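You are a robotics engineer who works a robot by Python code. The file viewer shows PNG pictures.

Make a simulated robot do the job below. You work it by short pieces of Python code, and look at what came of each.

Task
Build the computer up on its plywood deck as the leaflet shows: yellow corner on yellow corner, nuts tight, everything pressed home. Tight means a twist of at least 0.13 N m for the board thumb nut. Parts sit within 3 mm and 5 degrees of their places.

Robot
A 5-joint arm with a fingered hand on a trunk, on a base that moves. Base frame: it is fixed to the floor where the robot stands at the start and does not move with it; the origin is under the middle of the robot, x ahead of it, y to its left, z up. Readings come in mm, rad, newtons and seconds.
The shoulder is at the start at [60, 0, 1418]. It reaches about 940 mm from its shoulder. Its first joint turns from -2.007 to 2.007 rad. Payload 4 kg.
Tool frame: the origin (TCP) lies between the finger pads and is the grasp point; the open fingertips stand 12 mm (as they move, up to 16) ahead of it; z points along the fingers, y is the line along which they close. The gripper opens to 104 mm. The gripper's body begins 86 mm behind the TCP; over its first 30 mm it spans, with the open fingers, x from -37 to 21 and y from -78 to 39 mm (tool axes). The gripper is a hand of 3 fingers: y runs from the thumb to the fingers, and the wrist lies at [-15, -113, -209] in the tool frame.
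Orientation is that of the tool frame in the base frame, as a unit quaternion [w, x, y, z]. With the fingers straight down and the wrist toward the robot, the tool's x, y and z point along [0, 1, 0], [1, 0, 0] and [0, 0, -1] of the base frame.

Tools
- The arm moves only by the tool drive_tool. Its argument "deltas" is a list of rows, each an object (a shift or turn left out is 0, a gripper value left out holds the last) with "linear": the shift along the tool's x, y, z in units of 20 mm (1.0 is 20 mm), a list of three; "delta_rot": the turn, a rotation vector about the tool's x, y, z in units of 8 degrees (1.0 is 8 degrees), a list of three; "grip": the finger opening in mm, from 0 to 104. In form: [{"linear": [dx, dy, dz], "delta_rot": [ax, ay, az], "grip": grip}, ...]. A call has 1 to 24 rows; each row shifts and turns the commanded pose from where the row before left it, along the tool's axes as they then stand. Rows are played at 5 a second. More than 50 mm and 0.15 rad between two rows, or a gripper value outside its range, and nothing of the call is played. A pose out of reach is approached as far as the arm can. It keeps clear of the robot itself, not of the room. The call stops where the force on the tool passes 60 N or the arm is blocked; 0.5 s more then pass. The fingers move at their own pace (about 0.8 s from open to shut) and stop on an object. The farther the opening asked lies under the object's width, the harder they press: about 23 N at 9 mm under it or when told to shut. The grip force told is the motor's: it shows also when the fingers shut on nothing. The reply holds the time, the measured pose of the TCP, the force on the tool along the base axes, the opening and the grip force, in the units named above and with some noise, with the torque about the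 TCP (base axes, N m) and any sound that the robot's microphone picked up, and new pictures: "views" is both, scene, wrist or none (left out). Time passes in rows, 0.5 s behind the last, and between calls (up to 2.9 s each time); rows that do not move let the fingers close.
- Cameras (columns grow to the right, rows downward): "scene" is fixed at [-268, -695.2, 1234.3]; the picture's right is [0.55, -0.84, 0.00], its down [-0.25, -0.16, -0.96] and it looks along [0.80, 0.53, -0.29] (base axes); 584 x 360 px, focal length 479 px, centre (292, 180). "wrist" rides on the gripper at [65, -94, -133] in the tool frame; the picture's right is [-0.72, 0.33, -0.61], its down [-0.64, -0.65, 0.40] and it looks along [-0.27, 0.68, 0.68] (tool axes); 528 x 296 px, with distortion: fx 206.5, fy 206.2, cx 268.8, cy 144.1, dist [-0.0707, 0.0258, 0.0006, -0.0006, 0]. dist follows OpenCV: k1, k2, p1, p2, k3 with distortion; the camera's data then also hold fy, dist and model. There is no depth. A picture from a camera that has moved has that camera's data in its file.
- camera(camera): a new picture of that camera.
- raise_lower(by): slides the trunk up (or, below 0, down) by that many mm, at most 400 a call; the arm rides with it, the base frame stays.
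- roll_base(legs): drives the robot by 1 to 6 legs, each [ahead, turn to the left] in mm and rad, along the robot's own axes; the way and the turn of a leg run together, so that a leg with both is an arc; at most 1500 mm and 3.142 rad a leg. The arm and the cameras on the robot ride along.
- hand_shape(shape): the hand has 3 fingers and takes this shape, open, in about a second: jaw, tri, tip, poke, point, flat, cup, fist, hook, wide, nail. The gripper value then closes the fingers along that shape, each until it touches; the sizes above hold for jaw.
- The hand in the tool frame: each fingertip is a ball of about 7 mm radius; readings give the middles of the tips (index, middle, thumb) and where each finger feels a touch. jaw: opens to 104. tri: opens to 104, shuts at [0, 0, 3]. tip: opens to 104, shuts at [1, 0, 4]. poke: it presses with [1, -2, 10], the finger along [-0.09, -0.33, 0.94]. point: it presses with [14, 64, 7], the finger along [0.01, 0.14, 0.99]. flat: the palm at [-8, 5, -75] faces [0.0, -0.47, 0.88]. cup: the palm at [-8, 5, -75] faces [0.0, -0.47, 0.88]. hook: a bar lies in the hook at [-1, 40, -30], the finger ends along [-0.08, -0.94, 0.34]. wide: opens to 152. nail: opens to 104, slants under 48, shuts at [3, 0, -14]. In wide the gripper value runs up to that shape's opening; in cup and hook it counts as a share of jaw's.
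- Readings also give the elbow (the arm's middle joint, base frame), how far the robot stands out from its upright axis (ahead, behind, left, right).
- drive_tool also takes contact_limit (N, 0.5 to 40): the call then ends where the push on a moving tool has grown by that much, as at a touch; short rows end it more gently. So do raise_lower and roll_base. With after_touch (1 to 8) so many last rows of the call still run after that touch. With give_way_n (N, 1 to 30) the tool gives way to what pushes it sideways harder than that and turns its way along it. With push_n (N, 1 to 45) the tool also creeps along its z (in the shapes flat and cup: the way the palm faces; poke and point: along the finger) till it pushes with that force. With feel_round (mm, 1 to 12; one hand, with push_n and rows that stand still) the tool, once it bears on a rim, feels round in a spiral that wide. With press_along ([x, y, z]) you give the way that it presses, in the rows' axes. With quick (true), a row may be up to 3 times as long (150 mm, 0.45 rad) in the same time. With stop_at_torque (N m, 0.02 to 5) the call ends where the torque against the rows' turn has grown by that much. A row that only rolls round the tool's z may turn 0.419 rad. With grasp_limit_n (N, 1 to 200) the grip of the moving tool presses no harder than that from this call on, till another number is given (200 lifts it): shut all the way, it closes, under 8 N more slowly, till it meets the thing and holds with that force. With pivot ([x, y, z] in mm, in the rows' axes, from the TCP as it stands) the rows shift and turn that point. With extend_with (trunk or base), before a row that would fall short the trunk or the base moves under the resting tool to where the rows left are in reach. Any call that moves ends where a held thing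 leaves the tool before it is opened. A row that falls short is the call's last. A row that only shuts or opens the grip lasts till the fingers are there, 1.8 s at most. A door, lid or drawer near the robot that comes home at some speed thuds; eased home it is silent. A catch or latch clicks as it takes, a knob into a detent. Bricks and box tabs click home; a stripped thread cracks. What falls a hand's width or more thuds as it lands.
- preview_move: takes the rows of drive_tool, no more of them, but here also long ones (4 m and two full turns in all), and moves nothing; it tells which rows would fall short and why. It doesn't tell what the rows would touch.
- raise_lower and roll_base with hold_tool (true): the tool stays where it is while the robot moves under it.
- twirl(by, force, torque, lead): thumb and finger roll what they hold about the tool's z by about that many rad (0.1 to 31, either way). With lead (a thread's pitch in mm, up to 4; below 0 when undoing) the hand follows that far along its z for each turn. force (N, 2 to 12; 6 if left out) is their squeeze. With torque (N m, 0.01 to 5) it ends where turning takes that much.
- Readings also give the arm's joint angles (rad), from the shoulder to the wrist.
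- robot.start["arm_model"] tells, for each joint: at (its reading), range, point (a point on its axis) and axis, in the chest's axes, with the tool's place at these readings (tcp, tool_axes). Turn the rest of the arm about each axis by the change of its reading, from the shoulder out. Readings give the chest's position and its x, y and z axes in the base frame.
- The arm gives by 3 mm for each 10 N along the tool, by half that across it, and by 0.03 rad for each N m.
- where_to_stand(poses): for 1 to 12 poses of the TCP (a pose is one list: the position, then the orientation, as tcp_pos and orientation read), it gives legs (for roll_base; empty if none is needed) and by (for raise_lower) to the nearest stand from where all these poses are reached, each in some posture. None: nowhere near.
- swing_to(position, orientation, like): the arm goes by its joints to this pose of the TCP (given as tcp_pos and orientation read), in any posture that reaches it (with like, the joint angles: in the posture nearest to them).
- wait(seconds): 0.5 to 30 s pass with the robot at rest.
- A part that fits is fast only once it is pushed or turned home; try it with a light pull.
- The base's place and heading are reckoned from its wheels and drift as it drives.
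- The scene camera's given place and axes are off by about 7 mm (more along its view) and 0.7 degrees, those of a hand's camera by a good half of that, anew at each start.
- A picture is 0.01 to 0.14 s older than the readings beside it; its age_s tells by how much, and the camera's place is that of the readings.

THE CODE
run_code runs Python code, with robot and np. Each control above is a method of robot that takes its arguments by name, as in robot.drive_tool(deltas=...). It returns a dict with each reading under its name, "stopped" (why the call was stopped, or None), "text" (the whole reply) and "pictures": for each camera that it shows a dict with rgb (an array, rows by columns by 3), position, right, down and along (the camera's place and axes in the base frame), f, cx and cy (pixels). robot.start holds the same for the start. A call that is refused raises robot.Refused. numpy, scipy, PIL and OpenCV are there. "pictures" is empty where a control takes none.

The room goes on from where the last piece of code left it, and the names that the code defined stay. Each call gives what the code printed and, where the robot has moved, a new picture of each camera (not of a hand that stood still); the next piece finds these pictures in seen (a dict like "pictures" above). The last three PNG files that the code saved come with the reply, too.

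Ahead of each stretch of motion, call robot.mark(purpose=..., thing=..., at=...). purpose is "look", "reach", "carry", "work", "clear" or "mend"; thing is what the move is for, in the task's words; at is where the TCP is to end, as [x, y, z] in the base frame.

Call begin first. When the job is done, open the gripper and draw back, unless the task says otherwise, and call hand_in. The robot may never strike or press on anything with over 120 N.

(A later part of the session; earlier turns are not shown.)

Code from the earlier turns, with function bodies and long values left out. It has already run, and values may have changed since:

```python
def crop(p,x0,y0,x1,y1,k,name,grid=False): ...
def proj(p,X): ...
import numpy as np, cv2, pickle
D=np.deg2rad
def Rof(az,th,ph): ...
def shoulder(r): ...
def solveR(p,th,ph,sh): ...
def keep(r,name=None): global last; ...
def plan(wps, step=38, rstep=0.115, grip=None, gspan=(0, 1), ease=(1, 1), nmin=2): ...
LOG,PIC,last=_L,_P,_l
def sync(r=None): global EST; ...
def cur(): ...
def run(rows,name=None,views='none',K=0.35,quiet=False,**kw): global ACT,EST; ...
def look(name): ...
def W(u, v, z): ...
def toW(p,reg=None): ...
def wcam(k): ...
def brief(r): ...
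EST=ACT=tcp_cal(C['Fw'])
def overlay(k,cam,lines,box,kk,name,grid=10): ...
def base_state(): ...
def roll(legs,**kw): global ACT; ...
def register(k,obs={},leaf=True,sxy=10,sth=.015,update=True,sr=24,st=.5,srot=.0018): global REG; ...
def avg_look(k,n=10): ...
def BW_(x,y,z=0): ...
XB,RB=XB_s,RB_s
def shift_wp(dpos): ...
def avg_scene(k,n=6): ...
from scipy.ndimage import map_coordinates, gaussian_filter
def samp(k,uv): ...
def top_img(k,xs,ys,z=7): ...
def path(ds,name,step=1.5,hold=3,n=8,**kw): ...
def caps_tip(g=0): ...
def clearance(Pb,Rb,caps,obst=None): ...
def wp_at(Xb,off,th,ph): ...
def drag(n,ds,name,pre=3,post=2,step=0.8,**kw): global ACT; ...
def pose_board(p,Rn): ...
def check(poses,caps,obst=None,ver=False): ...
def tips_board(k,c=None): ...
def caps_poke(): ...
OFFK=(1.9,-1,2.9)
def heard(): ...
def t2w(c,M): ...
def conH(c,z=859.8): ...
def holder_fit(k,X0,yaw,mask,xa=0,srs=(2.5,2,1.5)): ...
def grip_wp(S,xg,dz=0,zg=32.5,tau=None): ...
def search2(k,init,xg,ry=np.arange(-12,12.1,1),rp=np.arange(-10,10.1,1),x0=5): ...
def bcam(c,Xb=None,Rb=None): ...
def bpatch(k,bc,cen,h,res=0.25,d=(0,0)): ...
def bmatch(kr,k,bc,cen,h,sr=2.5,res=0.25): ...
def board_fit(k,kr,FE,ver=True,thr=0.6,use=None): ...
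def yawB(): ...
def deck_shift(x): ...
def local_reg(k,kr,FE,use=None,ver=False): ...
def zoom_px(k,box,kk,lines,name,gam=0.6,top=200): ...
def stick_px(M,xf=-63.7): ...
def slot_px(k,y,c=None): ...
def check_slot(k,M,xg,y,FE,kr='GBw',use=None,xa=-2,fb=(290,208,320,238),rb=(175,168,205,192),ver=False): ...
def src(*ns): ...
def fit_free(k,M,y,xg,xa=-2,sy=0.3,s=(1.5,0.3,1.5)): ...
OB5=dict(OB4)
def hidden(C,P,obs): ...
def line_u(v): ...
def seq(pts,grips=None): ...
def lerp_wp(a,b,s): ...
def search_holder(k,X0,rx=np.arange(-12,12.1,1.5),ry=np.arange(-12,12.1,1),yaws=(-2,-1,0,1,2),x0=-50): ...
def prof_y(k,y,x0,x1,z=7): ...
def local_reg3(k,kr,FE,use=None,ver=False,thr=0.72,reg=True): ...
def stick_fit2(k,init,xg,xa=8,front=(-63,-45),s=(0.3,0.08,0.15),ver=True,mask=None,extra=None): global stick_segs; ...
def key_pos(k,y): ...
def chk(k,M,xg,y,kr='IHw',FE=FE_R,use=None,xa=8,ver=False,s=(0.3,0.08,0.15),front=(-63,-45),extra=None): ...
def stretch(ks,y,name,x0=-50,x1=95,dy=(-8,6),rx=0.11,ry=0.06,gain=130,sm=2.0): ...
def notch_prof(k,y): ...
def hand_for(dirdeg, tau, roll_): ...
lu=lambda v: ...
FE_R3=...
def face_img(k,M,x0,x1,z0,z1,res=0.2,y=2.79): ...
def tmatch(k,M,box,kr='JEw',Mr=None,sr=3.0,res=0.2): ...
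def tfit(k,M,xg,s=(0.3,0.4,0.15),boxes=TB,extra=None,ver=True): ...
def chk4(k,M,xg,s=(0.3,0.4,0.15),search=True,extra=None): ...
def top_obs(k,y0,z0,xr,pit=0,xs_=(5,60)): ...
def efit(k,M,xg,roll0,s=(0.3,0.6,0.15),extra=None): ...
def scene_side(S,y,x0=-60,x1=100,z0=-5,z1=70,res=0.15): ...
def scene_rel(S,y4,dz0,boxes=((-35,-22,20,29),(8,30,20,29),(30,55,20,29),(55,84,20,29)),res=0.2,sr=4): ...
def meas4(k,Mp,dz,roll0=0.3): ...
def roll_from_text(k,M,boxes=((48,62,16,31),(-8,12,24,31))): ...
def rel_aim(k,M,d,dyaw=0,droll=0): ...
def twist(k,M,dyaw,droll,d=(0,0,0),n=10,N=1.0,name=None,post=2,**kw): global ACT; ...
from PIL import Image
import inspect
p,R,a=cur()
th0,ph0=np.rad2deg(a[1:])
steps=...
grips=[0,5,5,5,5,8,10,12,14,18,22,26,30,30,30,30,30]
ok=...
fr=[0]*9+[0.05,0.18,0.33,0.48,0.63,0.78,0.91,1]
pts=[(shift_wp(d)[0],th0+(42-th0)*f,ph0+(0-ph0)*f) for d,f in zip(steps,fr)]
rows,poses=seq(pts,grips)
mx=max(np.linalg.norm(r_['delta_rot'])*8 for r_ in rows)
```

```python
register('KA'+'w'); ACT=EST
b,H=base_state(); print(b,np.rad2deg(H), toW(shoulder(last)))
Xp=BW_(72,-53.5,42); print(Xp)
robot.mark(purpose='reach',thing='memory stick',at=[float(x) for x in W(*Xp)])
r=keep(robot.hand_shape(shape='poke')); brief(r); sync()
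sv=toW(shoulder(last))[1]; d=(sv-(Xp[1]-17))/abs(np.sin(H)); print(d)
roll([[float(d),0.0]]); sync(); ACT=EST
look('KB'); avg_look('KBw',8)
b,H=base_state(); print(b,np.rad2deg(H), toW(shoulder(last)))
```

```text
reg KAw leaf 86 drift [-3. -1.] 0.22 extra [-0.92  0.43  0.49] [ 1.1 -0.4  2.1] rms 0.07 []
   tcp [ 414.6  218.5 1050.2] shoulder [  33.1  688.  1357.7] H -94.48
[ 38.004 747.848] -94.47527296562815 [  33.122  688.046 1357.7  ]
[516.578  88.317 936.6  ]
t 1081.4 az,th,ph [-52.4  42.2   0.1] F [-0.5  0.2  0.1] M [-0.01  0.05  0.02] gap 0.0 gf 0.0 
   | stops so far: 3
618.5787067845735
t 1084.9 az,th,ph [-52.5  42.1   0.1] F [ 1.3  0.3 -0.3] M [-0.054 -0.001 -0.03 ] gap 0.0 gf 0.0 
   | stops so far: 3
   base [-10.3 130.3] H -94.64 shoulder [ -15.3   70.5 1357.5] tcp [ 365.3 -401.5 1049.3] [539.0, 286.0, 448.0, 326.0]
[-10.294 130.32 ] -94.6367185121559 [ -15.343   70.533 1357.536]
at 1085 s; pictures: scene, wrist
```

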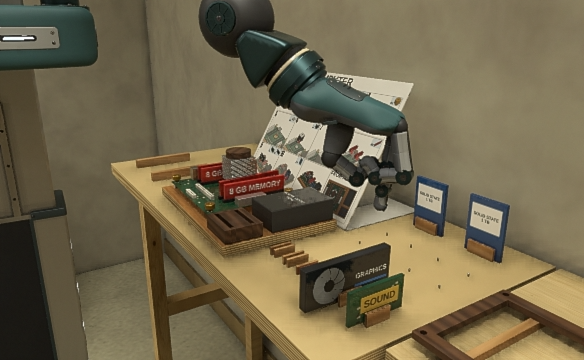

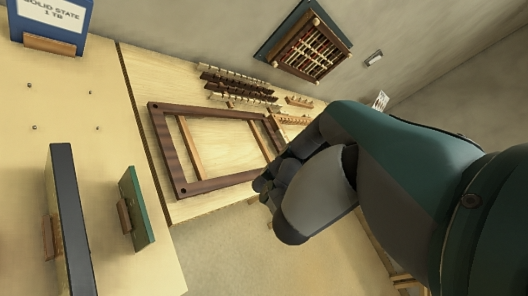

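```python
w=wp_at((72,-53.5,42+7+42),OFFK,40,0)
w1=(W(480,-60,1030),41,0)
rows,poses=plan([w1,w]); check(poses,caps_poke(),OB5)
run(rows,'KC'); avg_look('KCw',10)
register('KCw'); ACT=EST
f=local_reg3('KCw','JFw',FE_R3,ver=True)
```

```text
clearance {'sink': (33.9, 0, 15), 'fan': (37.5, 7, 15), 'port': (153.7, 0, 15), 'leaf': (103.0, 3, 15), 'stick1': (108.7, 0, 15), 'stick2': (129.7, 0, 15), 'pwr': (87.4, 0, 14), 'psu': (81.0, 0, 12), 'stick3': (48.6, 0, 15)}
t 1088.5 az,th,ph [ 0.2 40.3 -0. ] F [-1.2  0.2 -0.3] M [ 0.012 -0.028  0.   ] gap 0.0 gf 0.0 
   | stops so far: 3
   rows 16 est [516.7  86.1 988.8] meas-cmd [-0.5 -0.9  0.4] [-0.05  0.2   0.06] tips [[1.9, 0.5, 2.3], [-9.2, -3.9, -47.5], [5.6, -3.7, -41.2]]
reg KCw leaf 48 drift [ 0.2 -1.4] -0.15 extra [-0.4   0.28  0.26] [1.9 2.3 0.3] rms 0.05 []
   tcp [516.7  88.8 988.8] shoulder [ -15.3   71.5 1357.5] H -94.48
Traceback (most recent call last):
  File "code472", line 6, in <module>
    f=local_reg3('KCw','JFw',FE_R3,ver=True)
  File "code409", line 14, in local_reg3
    s=least_squares(lambda x:np.r_[A@x-b,x[2]*0.3,x[3]*0.1],np.zeros(4),loss='soft_l1',f_scale=0.12); x=s.x
  File "code409", line 14, in <lambda>
    s=least_squares(lambda x:np.r_[A@x-b,x[2]*0.3,x[3]*0.1],np.zeros(4),loss='soft_l1',f_scale=0.12); x=s.x
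                                   ~^~
ValueError: matmul: Input operand 1 has a mismatch in its core dimension 0, with gufunc signature (n?,k),(k,m?)->(n?,m?) (size 4 is different from 0)
at 1089 s; pictures: scene, wrist
```

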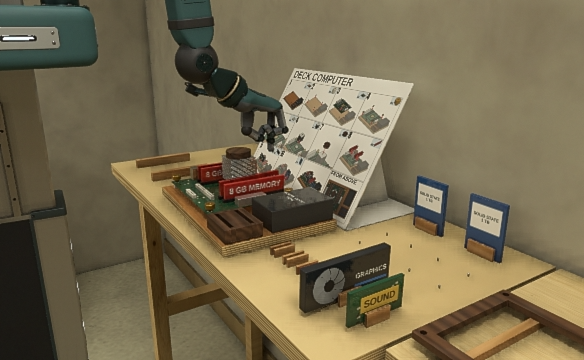

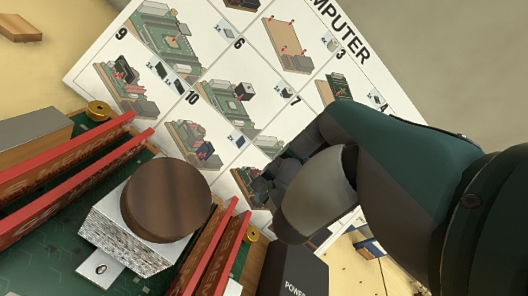

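```python
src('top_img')
print('stick4',top_obs('KCw',-53.15,40.0,88.5,pit=-2.0,xs_=(30,55,75)))
print('stick3',top_obs('KCw',-76.2,37.7,88.85,pit=0,xs_=(40,55,75)))
print('stick1',top_obs('KCw',53.15,37.7,88.85,pit=0,xs_=(10,40,75)))
print('stick2',top_obs('KCw',76.2,37.7,88.85,pit=0,xs_=(10,40,75)))
c=wcam('KCw'); print(bcam(c)['position'])
im=Image.fromarray(PIC['KCw']['rgb']).resize((528*3,296*3),Image.LANCZOS)
from PIL import ImageDraw
dr=ImageDraw.Draw(im)
for y,z0,z1 in [(-53.15,37.7,42.2),(-76.2,37.7,37.7),(53.15,37.7,37.7),(76.2,37.7,37.7)]:
    uv=proj(c,np.array([BW_(x,y,z0+(z1-z0)*(x+44.5)/133.3) for x in np.linspace(-44.5,88.85,10)]))
    dr.line([tuple((q+0.5)*3) for q in uv],fill=(0,255,255))
im.save('a.png')
print(tips_board('KCw') )
```

```text
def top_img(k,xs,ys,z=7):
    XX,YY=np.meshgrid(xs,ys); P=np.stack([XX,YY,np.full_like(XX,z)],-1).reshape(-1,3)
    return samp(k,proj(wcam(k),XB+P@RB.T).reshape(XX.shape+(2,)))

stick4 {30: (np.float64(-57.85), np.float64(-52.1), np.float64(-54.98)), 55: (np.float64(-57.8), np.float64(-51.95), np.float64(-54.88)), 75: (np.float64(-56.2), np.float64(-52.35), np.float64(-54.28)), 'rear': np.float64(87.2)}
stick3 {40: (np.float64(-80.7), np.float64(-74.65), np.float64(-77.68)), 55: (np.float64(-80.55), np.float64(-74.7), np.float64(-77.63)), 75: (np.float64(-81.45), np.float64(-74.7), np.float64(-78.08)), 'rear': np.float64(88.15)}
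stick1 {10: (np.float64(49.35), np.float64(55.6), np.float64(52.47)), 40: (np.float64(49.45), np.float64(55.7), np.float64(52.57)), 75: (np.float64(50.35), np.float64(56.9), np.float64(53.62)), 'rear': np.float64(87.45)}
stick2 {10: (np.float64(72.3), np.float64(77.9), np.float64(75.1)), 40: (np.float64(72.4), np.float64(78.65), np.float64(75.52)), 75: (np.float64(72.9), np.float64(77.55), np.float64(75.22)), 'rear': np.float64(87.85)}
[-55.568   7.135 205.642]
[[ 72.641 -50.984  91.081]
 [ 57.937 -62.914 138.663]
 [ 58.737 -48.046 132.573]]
at 1089 s; pictures: a.png
```

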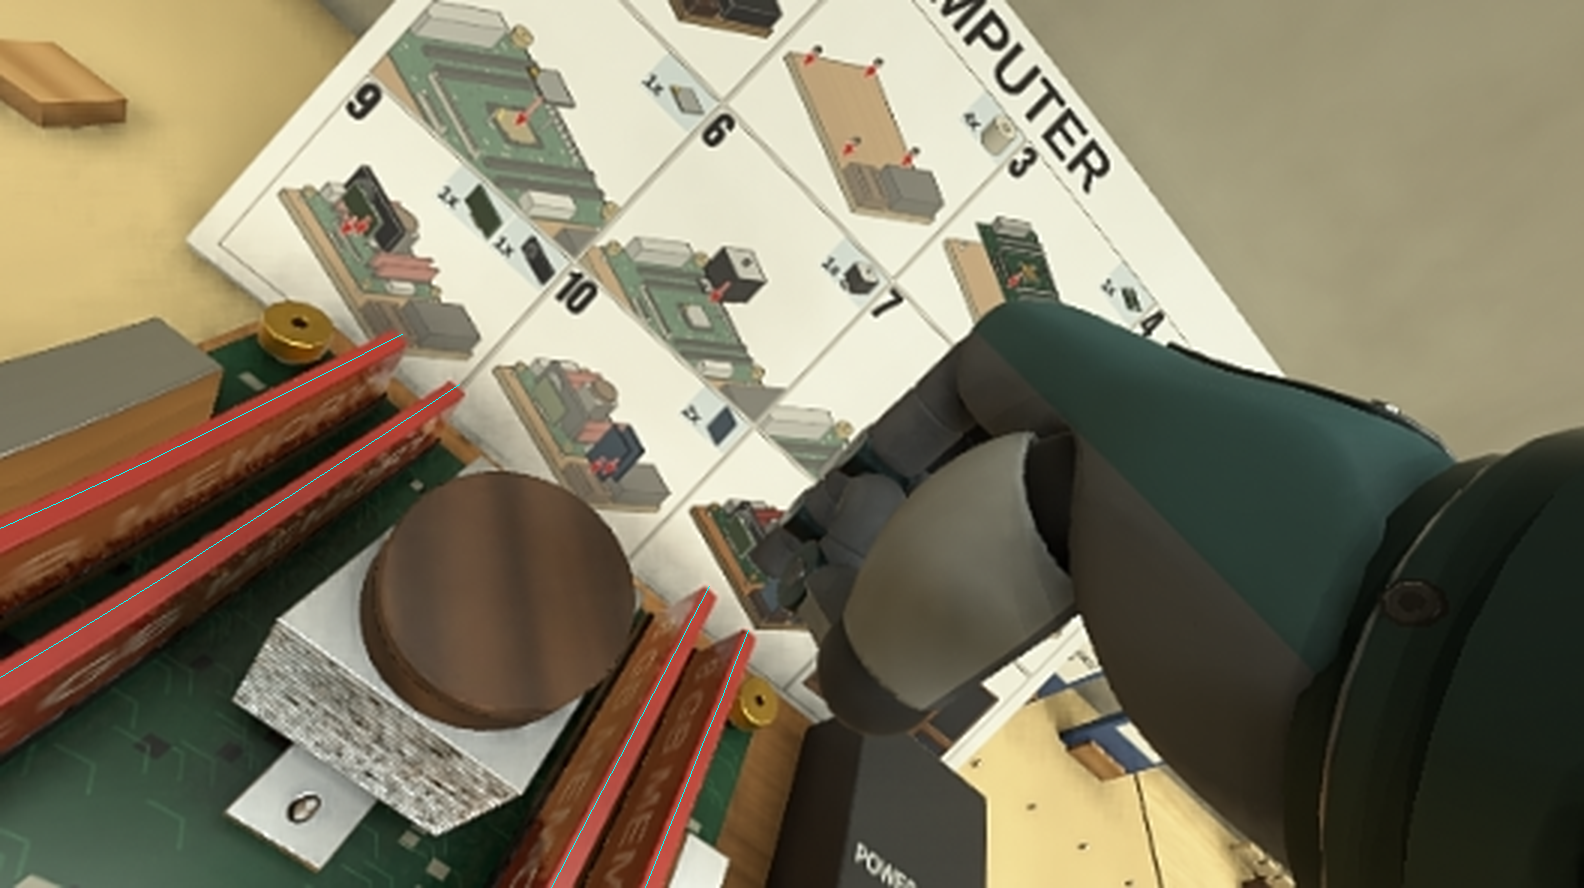

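```python
robot.mark(purpose='work',thing='memory stick',at=[float(x) for x in shift_wp((0,-3.1,-47))[0]])
pts=[shift_wp(d) for d in [(0,-1.5,-6),(0,-3.1,-16),(0,-3.1,-26),(0,-3.1,-32),(0,-3.1,-35)]]
rows,poses=seq(pts); run(rows,None)
path([(0,0,-14)],'KD',step=1.5,hold=2,contact_limit=2.5)
print(last['stopped'],last['fingertips'],last['touch'])
register('KDw',update=False)
print(tips_board('KDw'))
print('stick4',top_obs('KDw',-54.5,40.0,88.5,pit=-2.0,xs_=(20,35,50)))
print('stick3',top_obs('KDw',-77.5,37.7,88.85,pit=0,xs_=(35,45,55)))
Image.fromarray(PIC['KDw']['rgb'][120:290,170:370]).resize((1000,850),Image.LANCZOS).save('a.png')
```

```text
t 1090.4 az,th,ph [ 0.  40.1  0.1] F [ 0.1 -0.1  0. ] M [0.005 0.013 0.02 ] gap 0.0 gf 0.0 
   | stops so far: 3
   rows 5 est [516.8  85.3 953.9] meas-cmd [ 0.8 -1.2  0.4] [ 0.06  0.01 -0.  ] tips [[1.9, 0.5, 2.3], [-9.2, -3.9, -47.5], [5.6, -3.7, -41.2]]
t 1092.2 az,th,ph [ 0.  40.1  0.1] F [0.3 0.5 0.1] M [-0.046 -0.02  -0.02 ] gap 0.0 gf 0.0 STOP
   | touch: [[4.2, 3.9, 11.0], -, -]
   | stops so far: 3
   | stopped in row 6: the force on the tool changed by as much as was asked; the commanded pose now lies on the row's line, as far along as the tool got
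   rows 12 est [516.1  85.1 947.5] meas-cmd [-0.7 -0.2  7.6] [0.03 0.01 0.08] tips [[2.1, 1.3, 2.8], [-9.2, -3.9, -47.5], [5.6, -3.7, -41.2]]
stopped in row 6: the force on the tool changed by as much as was asked; the commanded pose now lies on the row's line, as far along as the tool got [[2.1, 1.3, 2.8], [-9.2, -3.9, -47.5], [5.6, -3.7, -41.2]] [[4.2, 3.9, 11.0], None, None]
reg KDw leaf 39 drift [ 0.  -2.3] 0.17 extra [ 0.05 -0.04 -0.04] [-0.3  0.1 -0.6] rms 0.04 []
   tcp [516.   85.8 947.5] shoulder [ -15.1   70.7 1357.1] H -94.48
[[ 73.337 -53.748  50.565]
 [ 57.514 -65.91   98.383]
 [ 58.462 -51.035  92.334]]
stick4 {20: (np.float64(-57.95), np.float64(-52.05), np.float64(-55.0)), 35: (np.float64(-57.85), np.float64(-52.1), np.float64(-54.98)), 50: (np.float64(-58.05), np.float64(-52.1), np.float64(-55.08)), 'rear': np.float64(83.5)}
stick3 {35: (np.float64(-80.8), np.float64(-74.8), np.float64(-77.8)), 45: (np.float64(-80.7), np.float64(-74.75), np.float64(-77.73)), 55: (np.float64(-80.8), np.float64(-74.75), np.float64(-77.78)), 'rear': np.float64(94.45)}
at 1092 s; pictures: scene, wrist, a.png
```

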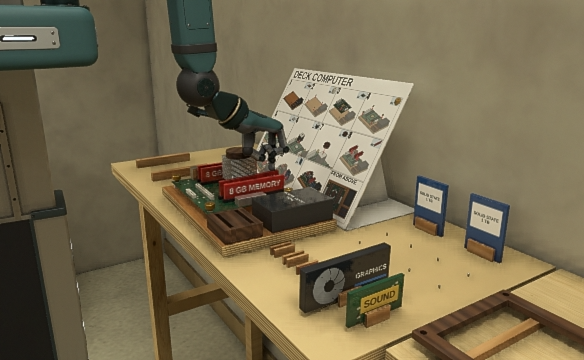

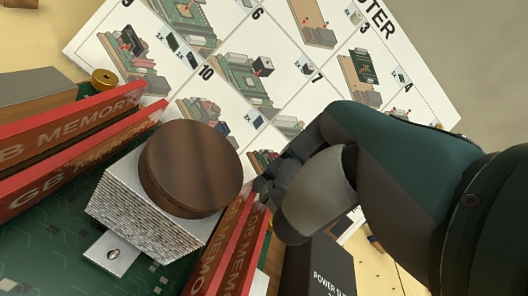

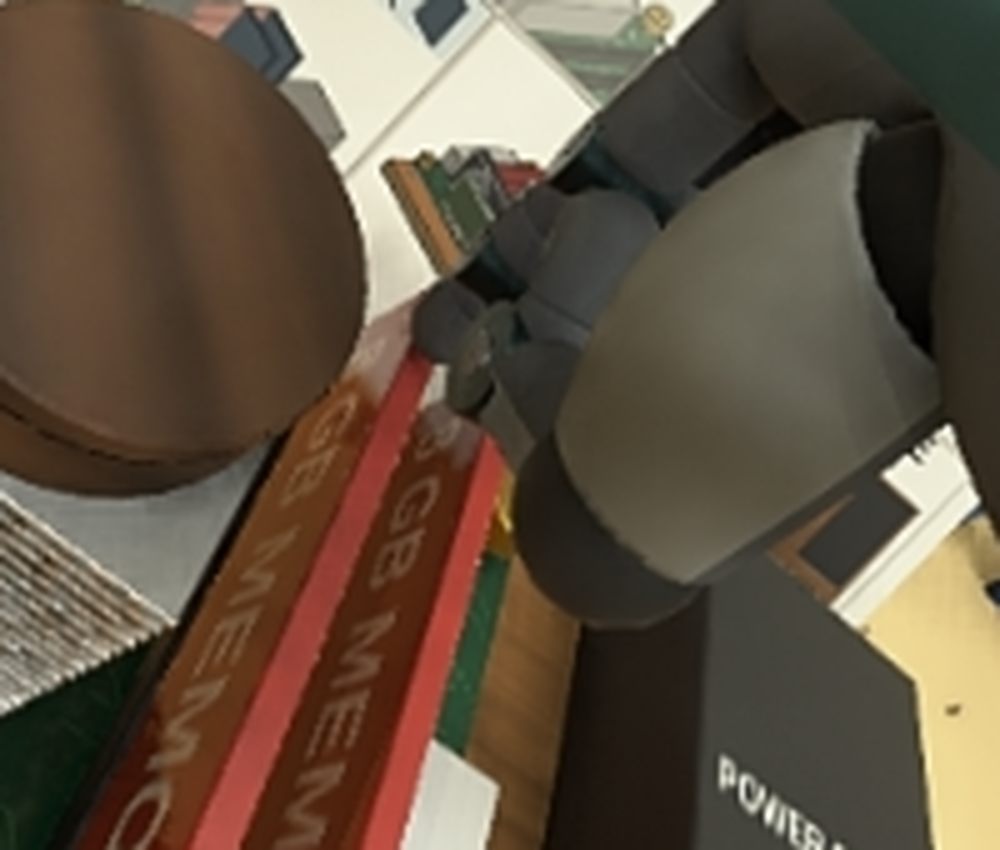

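```python
drag(16,[(-2.0,-2.0,0)],'KE',pre=0,post=5,step=1.0)
print(heard(),last['touch'])
register('KEw',update=False); print(tips_board('KEw'))
avg_scene('KEs',6)
Image.fromarray(np.clip(scene_side(PIC['KEs']['f32'],-56),0,255).astype(np.uint8)).save('a.png')
Image.fromarray(PIC['KEw']['rgb'][120:290,170:370]).resize((1000,850),Image.LANCZOS).save('b.png')
```

```text
t 1094.2 az,th,ph [-0.2 39.3  0.1] F [ 1.2  0.2 16.1] M [ 0.04  -0.146 -0.05 ] gap 0.0 gf 0.1 
   | mean force: [1.47, 0.17, 15.49]
   | touch: [[4.1, 4.7, 10.4], -, -]
   | stops so far: 3
   tips [[2.1, 1.3, 2.8], [-9.2, -3.9, -47.5], [5.6, -3.7, -41.2]]
['mean force: [1.47, 0.17, 15.49]'] [[4.1, 4.7, 10.4], None, None]
reg KEw leaf 40 drift [ 0.2 -2.1] 0.14 extra [-0.   -0.01 -0.  ] [ 0.1  0.8 -0.9] rms 0.05 []
   tcp [514.6  84.8 947. ] shoulder [ -15.5   70.6 1357.1] H -94.48
[[ 71.966 -54.787  49.909]
 [ 55.585 -66.918  97.547]
 [ 56.638 -52.044  91.512]]
at 1094 s; pictures: scene, wrist, a.png, b.png
```

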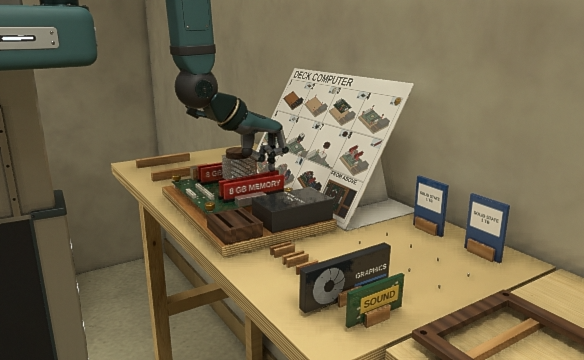

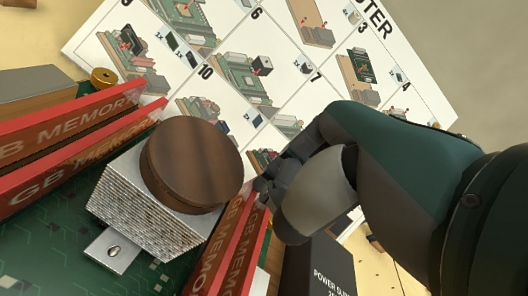

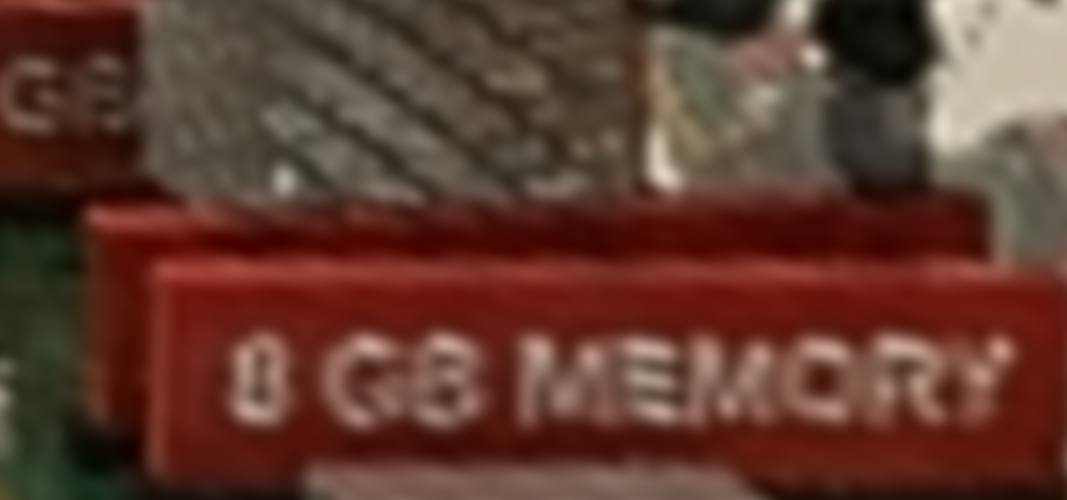

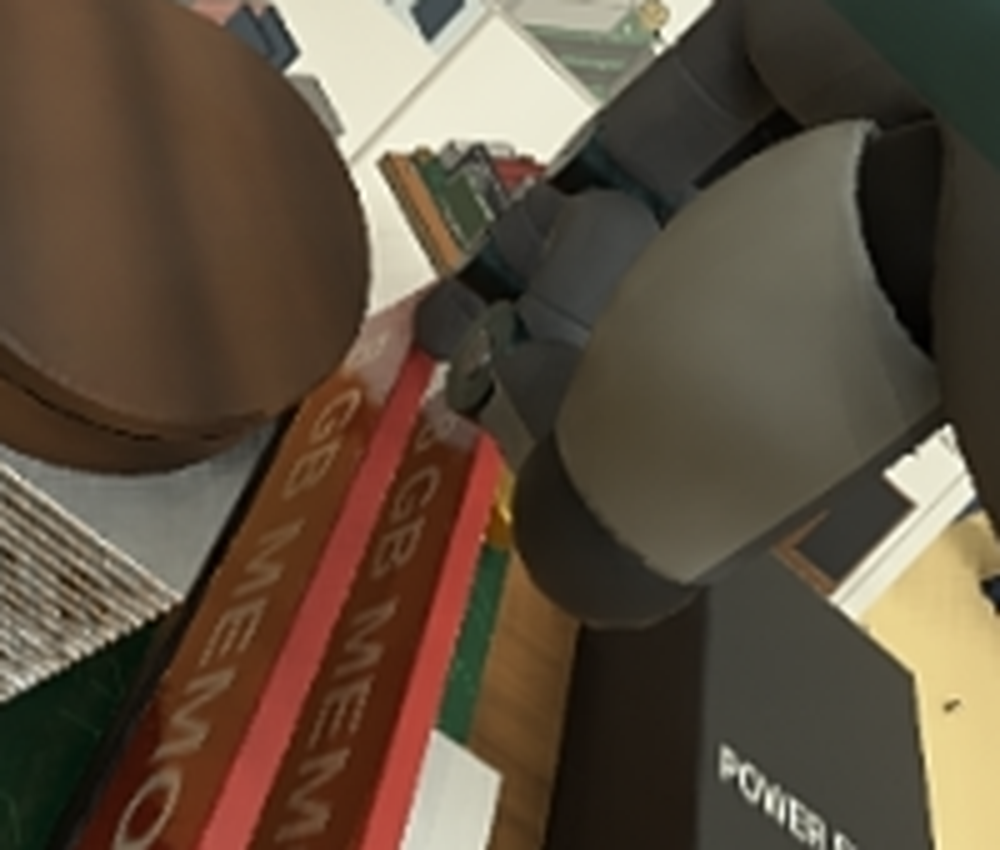

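```python
drag(28,[(-1.0,-0.5,0)],'KF',pre=0,post=5,step=1.0)
print(heard(),last['touch'])
register('KFw',update=False); print(tips_board('KFw'))
avg_scene('KFs',6)
Image.fromarray(np.clip(scene_side(PIC['KFs']['f32'],-56),0,255).astype(np.uint8)).save('a.png')
Image.fromarray(PIC['KFw']['rgb'][120:290,170:370]).resize((1000,850),Image.LANCZOS).save('b.png')
```

```text
t 1096.0 az,th,ph [ 0.  38.9  0.3] F [ 3.5  4.4 25.6] M [ 0.154 -0.184  0.01 ] gap 0.0 gf 0.0 
   | mean force: [4.02, 1.68, 26.04]
   | touch: [[4.0, 4.8, 10.2], -, -]
   | heard: snap
   | stops so far: 3
   tips [[1.8, 0.2, 2.7], [-9.2, -3.9, -47.5], [5.6, -3.7, -41.2]]
['mean force: [4.02, 1.68, 26.04]', 'heard: snap'] [[4.0, 4.8, 10.2], None, None]
reg KFw leaf 39 drift [-0.6 -2.8] 0.2 extra [-0.35  0.25  0.22] [ 0.5 -0.   0.6] rms 0.06 []
   tcp [516.4  86.6 942.5] shoulder [ -16.7   70.1 1358.9] H -94.47
[[ 72.575 -53.43   44.849]
 [ 56.847 -65.345  92.478]
 [ 57.952 -50.455  86.492]]
at 1096 s; pictures: scene, wrist, a.png, b.png
```

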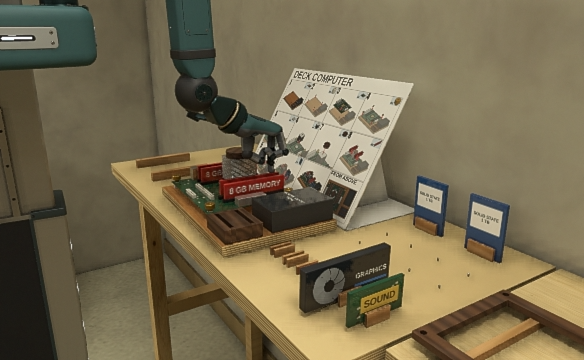

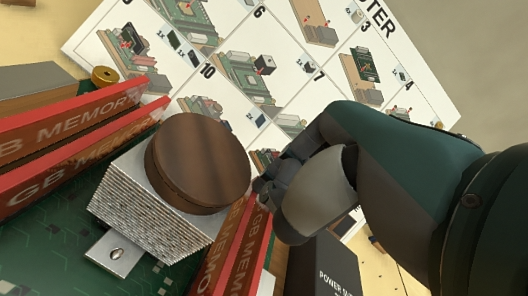

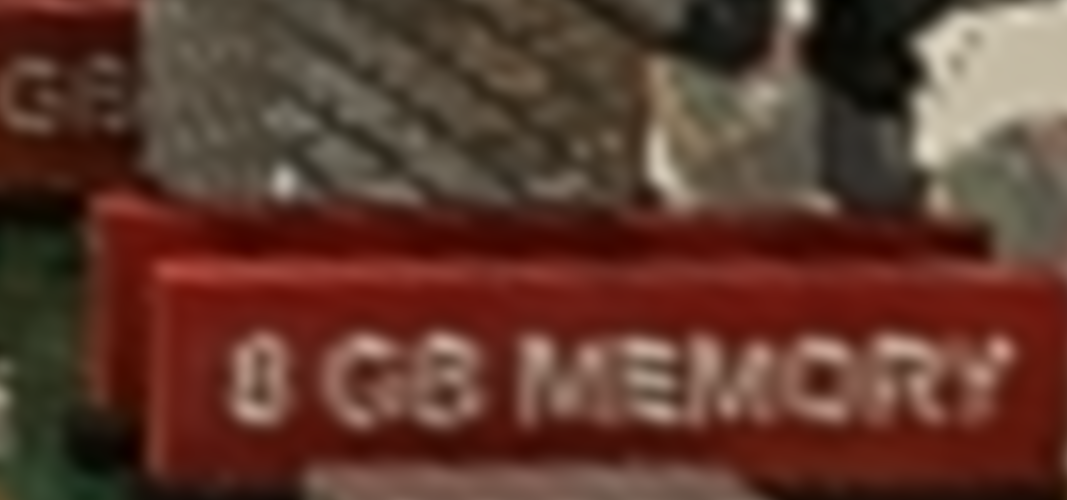

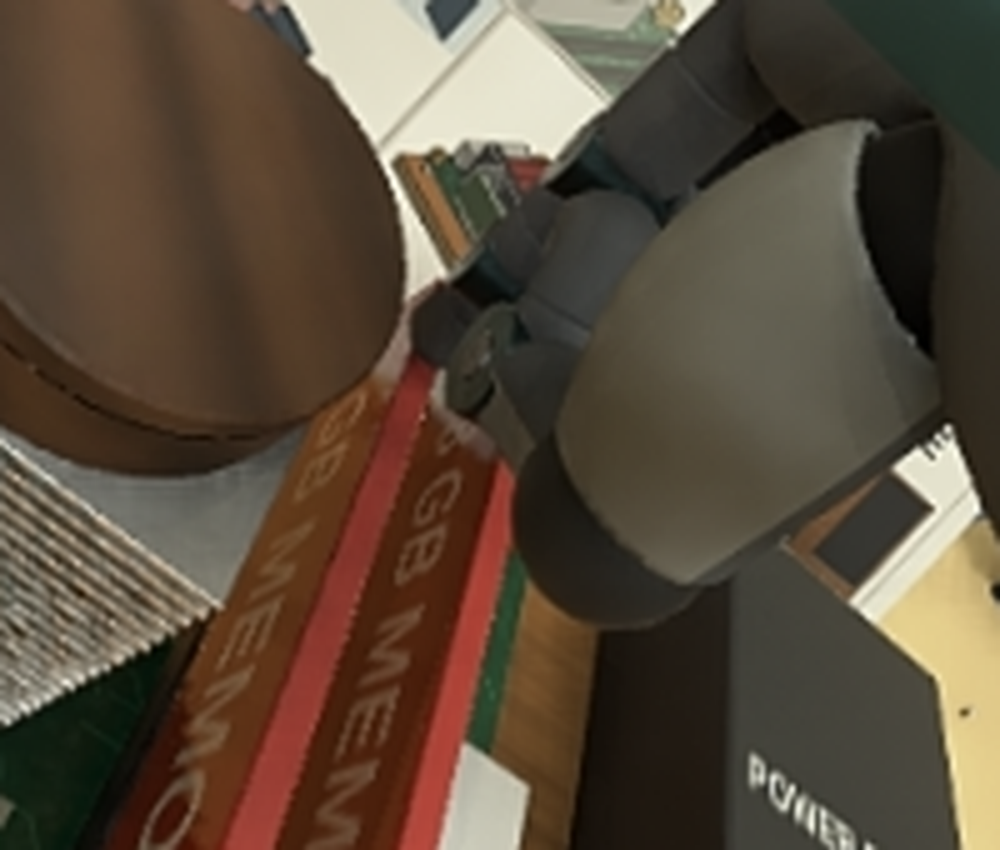

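```python
robot.mark(purpose='clear',thing='memory stick',at=[float(x) for x in shift_wp((-10,0,35))[0]])
pts=[shift_wp(d) for d in [(1,0,4),(2,0,10),(1,0,18),(-4,0,28),(-10,0,35)]]
rows,poses=seq(pts); check(poses,caps_poke(),OB5); run(rows,'KG'); print(heard())
avg_look('KGw',8); register('KGw',update=False); print(tips_board('KGw'))
avg_scene('KGs',10)
def top_line(S,y,xs,z0=37.7):
    out=[]
    for x in xs:
        I=scene_side(S,y,x-4,x+4,z0-8,z0+9,0.1).mean(1); zs=np.arange(z0+9,z0-8,-0.1)[:len(I)]
        red=I[:,0]-I[:,1]; g=np.gradient(gaussian_filter(red,4)); out.append(round(float(zs[np.argmax(np.where(np.abs(zs-z0)<5,g,-9))]),1))
    return out
for k in ('KAs','KFs','KGs'):
    print(k,'s4',top_line(PIC[k]['f32'],-53.15+2.75,(-38,-20,0,20,40,58,82)),'s3',top_line(PIC[k]['f32'],-76.2+2.75,(-38,-20,0,20,40,58,82)))
Image.fromarray(np.clip(scene_side(PIC['KGs']['f32'],-56),0,255).astype(np.uint8)).save('a.png')
```

```text
clearance {'sink': (17.2, 7, 0), 'fan': (17.3, 8, 0), 'port': (137.0, 13, 0), 'leaf': (82.5, 0, 0), 'stick1': (96.8, 1, 0), 'stick2': (117.4, 13, 0), 'pwr': (60.1, 0, 0), 'psu': (80.7, 0, 0), 'stick3': (14.1, 0, 0)}
t 1097.5 az,th,ph [-0.2 40.1 -0.1] F [-0.3 -0.1  0.5] M [ 0.004 -0.009  0.   ] gap 0.0 gf 0.1 
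   | stops so far: 3
   rows 5 est [504.4  85.2 973.4] meas-cmd [ -4.4  -2.7 -11.8] [-0.3   1.25 -0.05] tips [[2.9, -0.5, 2.7], [-9.2, -3.9, -47.5], [5.6, -3.7, -41.2]]
[]
reg KGw leaf 43 drift [-1.2  7.7] -0.44 extra [-7.31  0.77  0.6 ] [21.5  3.5  1.3] rms 0.05 []
   tcp [506.   81.4 973.4] shoulder [ -16.5   70.7 1357.3] H -94.48
[[ 57.544 -55.524  68.384]
 [ 43.579 -68.262 116.558]
 [ 44.56  -53.403 110.475]]
KAs s4 [37.6, 37.6, 37.8, 38.4, 40.2, 40.7, 41.3] s3 [37.3, 37.5, 37.4, 37.6, 37.2, 36.9, 37.0]
KFs s4 [39.1, 37.9, 36.8, 36.5, 36.8, 36.3, 35.6] s3 [38.0, 42.7, 42.7, 42.7, 42.7, 42.7, 36.4]
KGs s4 [38.5, 37.5, 36.9, 36.4, 36.9, 37.2, 36.9] s3 [42.7, 42.7, 42.7, 42.7, 42.7, 42.7, 36.7]
at 1097 s; pictures: scene, wrist, a.png
```

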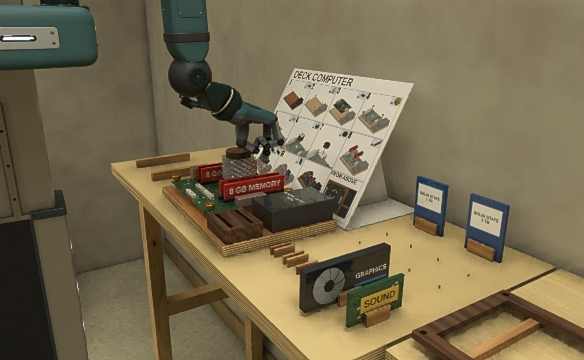

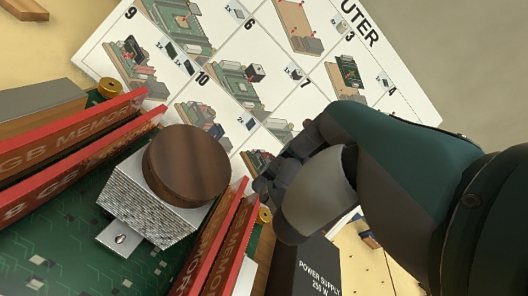

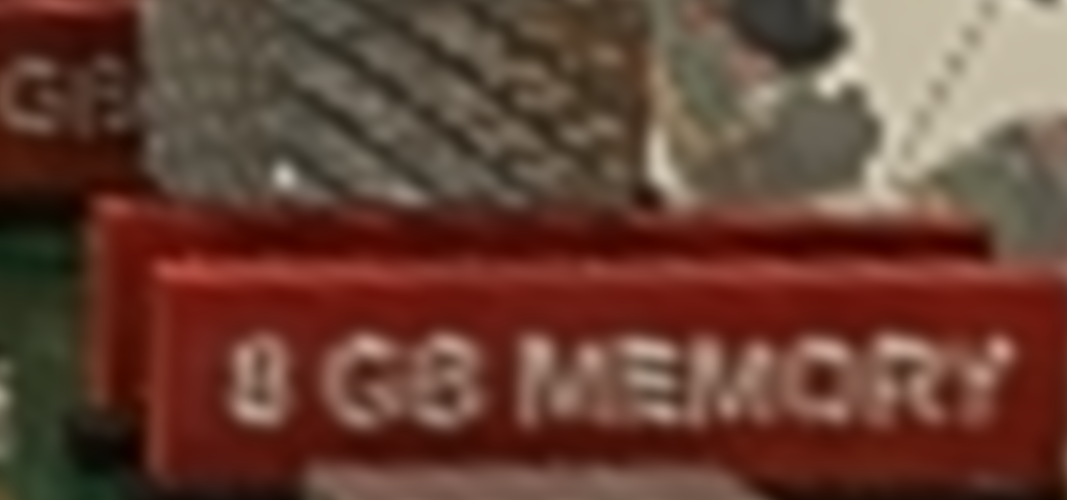

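```python
sync(); ACT=EST
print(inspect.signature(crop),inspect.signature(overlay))
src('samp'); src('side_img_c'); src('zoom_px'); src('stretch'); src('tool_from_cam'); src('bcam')
def world_img(k,P,c=None):
    c=c or wcam(k); return samp(k,proj(c,P.reshape(-1,3)).reshape(P.shape[:-1]+(2,)))
def side_u(k,v,u0=325,u1=505,z0=850,z1=940,res=0.2,c=None):
    us=np.arange(u0,u1,res); zs=np.arange(z1,z0,-res); gu,gz=np.meshgrid(us,zs)
    return world_img(k,np.stack([gu,0*gu+v,gz],-1),c)
ks=['FTw','FUw','FWw','HKw','HLw','HNw','CNw','CWw','ICw','IFw','JBw','JEw','KBw']
for k in ks:
    try: print(k,wcam(k)['position'].round(0))
    except Exception as e: print(k,e)
tiles=[]
for k in ks[:12]:
    try: tiles.append(np.clip(side_u(k,-288,res=0.36),0,255).astype(np.uint8))
    except Exception as e: print(k,e)
h,w_=tiles[0].shape[:2]
M=np.zeros((h*4,w_*3,3),np.uint8)
for i,t in enumerate(tiles): M[(i//3)*h:(i//3+1)*h,(i%3)*w_:(i%3+1)*w_]=t
Image.fromarray(M).save('a.png')
S=PIC['KGs']['f32']
Image.fromarray(S[230:340,280:420].clip(0,255).astype(np.uint8)).resize((1260,990),Image.BICUBIC).save('b.png')
```

```text
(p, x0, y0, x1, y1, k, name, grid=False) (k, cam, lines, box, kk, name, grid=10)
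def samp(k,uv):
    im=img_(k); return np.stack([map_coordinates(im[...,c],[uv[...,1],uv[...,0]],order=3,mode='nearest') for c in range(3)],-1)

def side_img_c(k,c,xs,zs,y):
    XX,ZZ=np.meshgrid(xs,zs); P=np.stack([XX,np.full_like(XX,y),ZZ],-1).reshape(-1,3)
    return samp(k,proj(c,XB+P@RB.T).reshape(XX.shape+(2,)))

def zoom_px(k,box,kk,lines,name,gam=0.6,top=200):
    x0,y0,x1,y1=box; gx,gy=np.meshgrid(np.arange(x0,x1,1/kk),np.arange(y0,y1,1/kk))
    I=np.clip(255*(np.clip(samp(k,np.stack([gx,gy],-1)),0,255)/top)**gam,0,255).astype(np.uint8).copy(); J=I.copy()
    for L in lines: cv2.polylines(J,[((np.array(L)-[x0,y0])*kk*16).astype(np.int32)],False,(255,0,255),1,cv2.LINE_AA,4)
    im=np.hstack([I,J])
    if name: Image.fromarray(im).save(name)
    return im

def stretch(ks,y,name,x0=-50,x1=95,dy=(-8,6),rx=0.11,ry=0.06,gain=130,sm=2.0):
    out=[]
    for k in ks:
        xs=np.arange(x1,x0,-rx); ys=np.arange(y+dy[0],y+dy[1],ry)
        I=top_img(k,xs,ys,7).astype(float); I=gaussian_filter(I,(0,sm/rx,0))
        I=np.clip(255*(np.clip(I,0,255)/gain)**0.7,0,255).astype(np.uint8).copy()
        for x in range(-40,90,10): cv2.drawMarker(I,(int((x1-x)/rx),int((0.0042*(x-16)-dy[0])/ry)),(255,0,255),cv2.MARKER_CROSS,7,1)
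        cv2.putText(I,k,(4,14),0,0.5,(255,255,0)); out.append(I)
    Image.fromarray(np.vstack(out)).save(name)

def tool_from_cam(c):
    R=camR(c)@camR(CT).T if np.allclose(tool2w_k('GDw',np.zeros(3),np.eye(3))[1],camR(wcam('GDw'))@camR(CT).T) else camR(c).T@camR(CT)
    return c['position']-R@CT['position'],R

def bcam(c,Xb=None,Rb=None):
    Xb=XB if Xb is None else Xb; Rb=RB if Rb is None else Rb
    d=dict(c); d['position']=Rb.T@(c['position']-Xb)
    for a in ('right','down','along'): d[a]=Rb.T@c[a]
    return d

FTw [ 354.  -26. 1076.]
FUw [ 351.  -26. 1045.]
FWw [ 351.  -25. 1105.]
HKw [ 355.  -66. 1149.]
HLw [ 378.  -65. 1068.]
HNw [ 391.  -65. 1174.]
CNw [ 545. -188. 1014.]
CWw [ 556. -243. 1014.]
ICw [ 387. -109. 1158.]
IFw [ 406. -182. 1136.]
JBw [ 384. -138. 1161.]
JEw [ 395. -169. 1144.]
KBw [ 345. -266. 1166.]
at 1097 s; pictures: a.png, b.png
```

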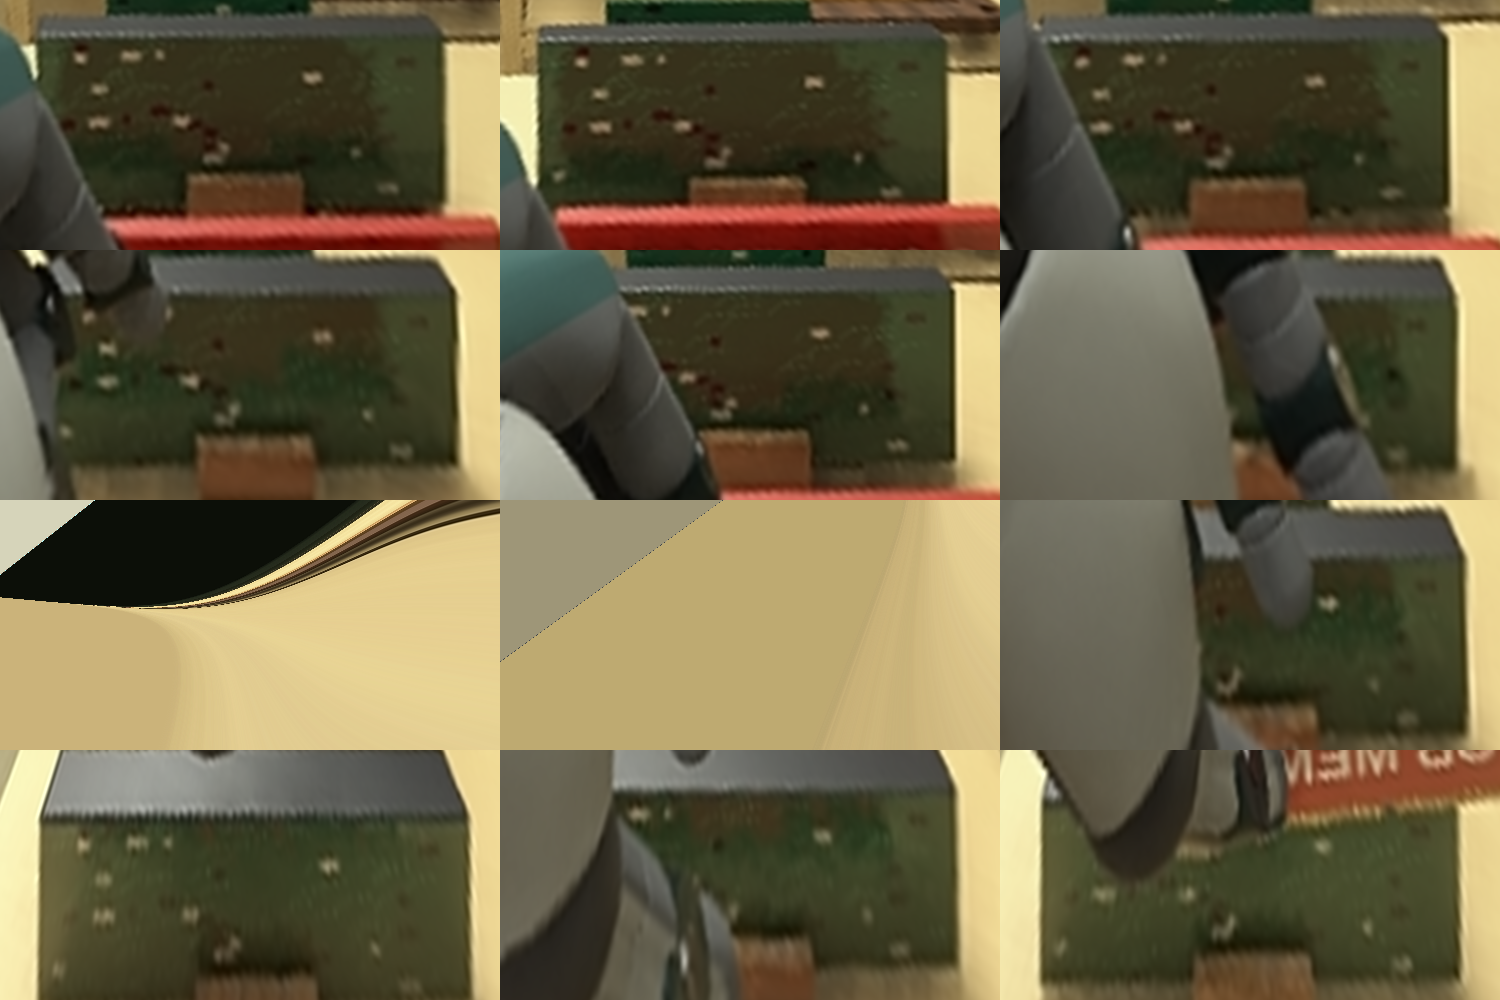

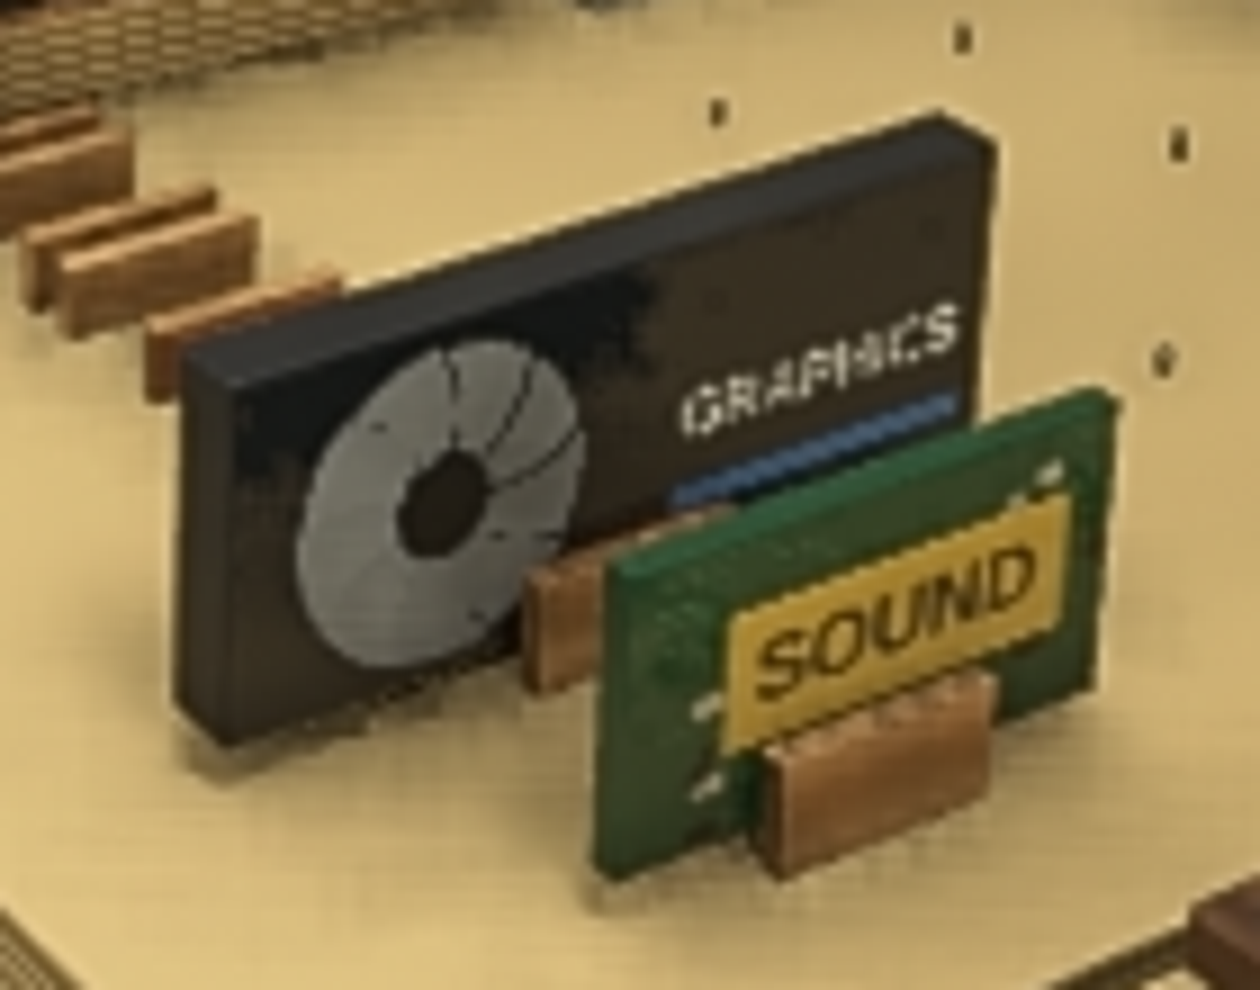

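```python
def up(k,box,kk,gam=1.0,top=255):
    x0,y0,x1,y1=box; gx,gy=np.meshgrid(np.arange(x0,x1,1/kk),np.arange(y0,y1,1/kk))
    return np.clip(255*(np.clip(samp(k,np.stack([gx,gy],-1)),0,255)/top)**gam,0,255).astype(np.uint8)
A=up('KDw',(70,10,190,110),6); B=up('KAw',(70,60,230,140),4.5)
M=np.zeros((A.shape[0]+B.shape[0],720,3),np.uint8); M[:A.shape[0],:A.shape[1]]=A; M[A.shape[0]:,:B.shape[1]]=B[:,:720]
Image.fromarray(M).save('a.png')
tiles=[]
for k in ['JAw','JFw','JGw','JWw','KAw']:
    print(k,bcam(wcam(k))['position'].round(0))
    I=top_img(k,np.arange(-45,-98,-0.2),np.arange(60,-60,-0.1),8.7); tiles.append(np.clip(I,0,255).astype(np.uint8).transpose(1,0,2))
Image.fromarray(np.vstack(tiles[:4])).save('b.png')
```

```text
JAw [-39. 108. 265.]
JFw [-27.  48. 249.]
JGw [-27.  43. 202.]
JWw [-27.  48. 178.]
KAw [-63. 207. 271.]
at 1097 s; pictures: a.png, b.png
```

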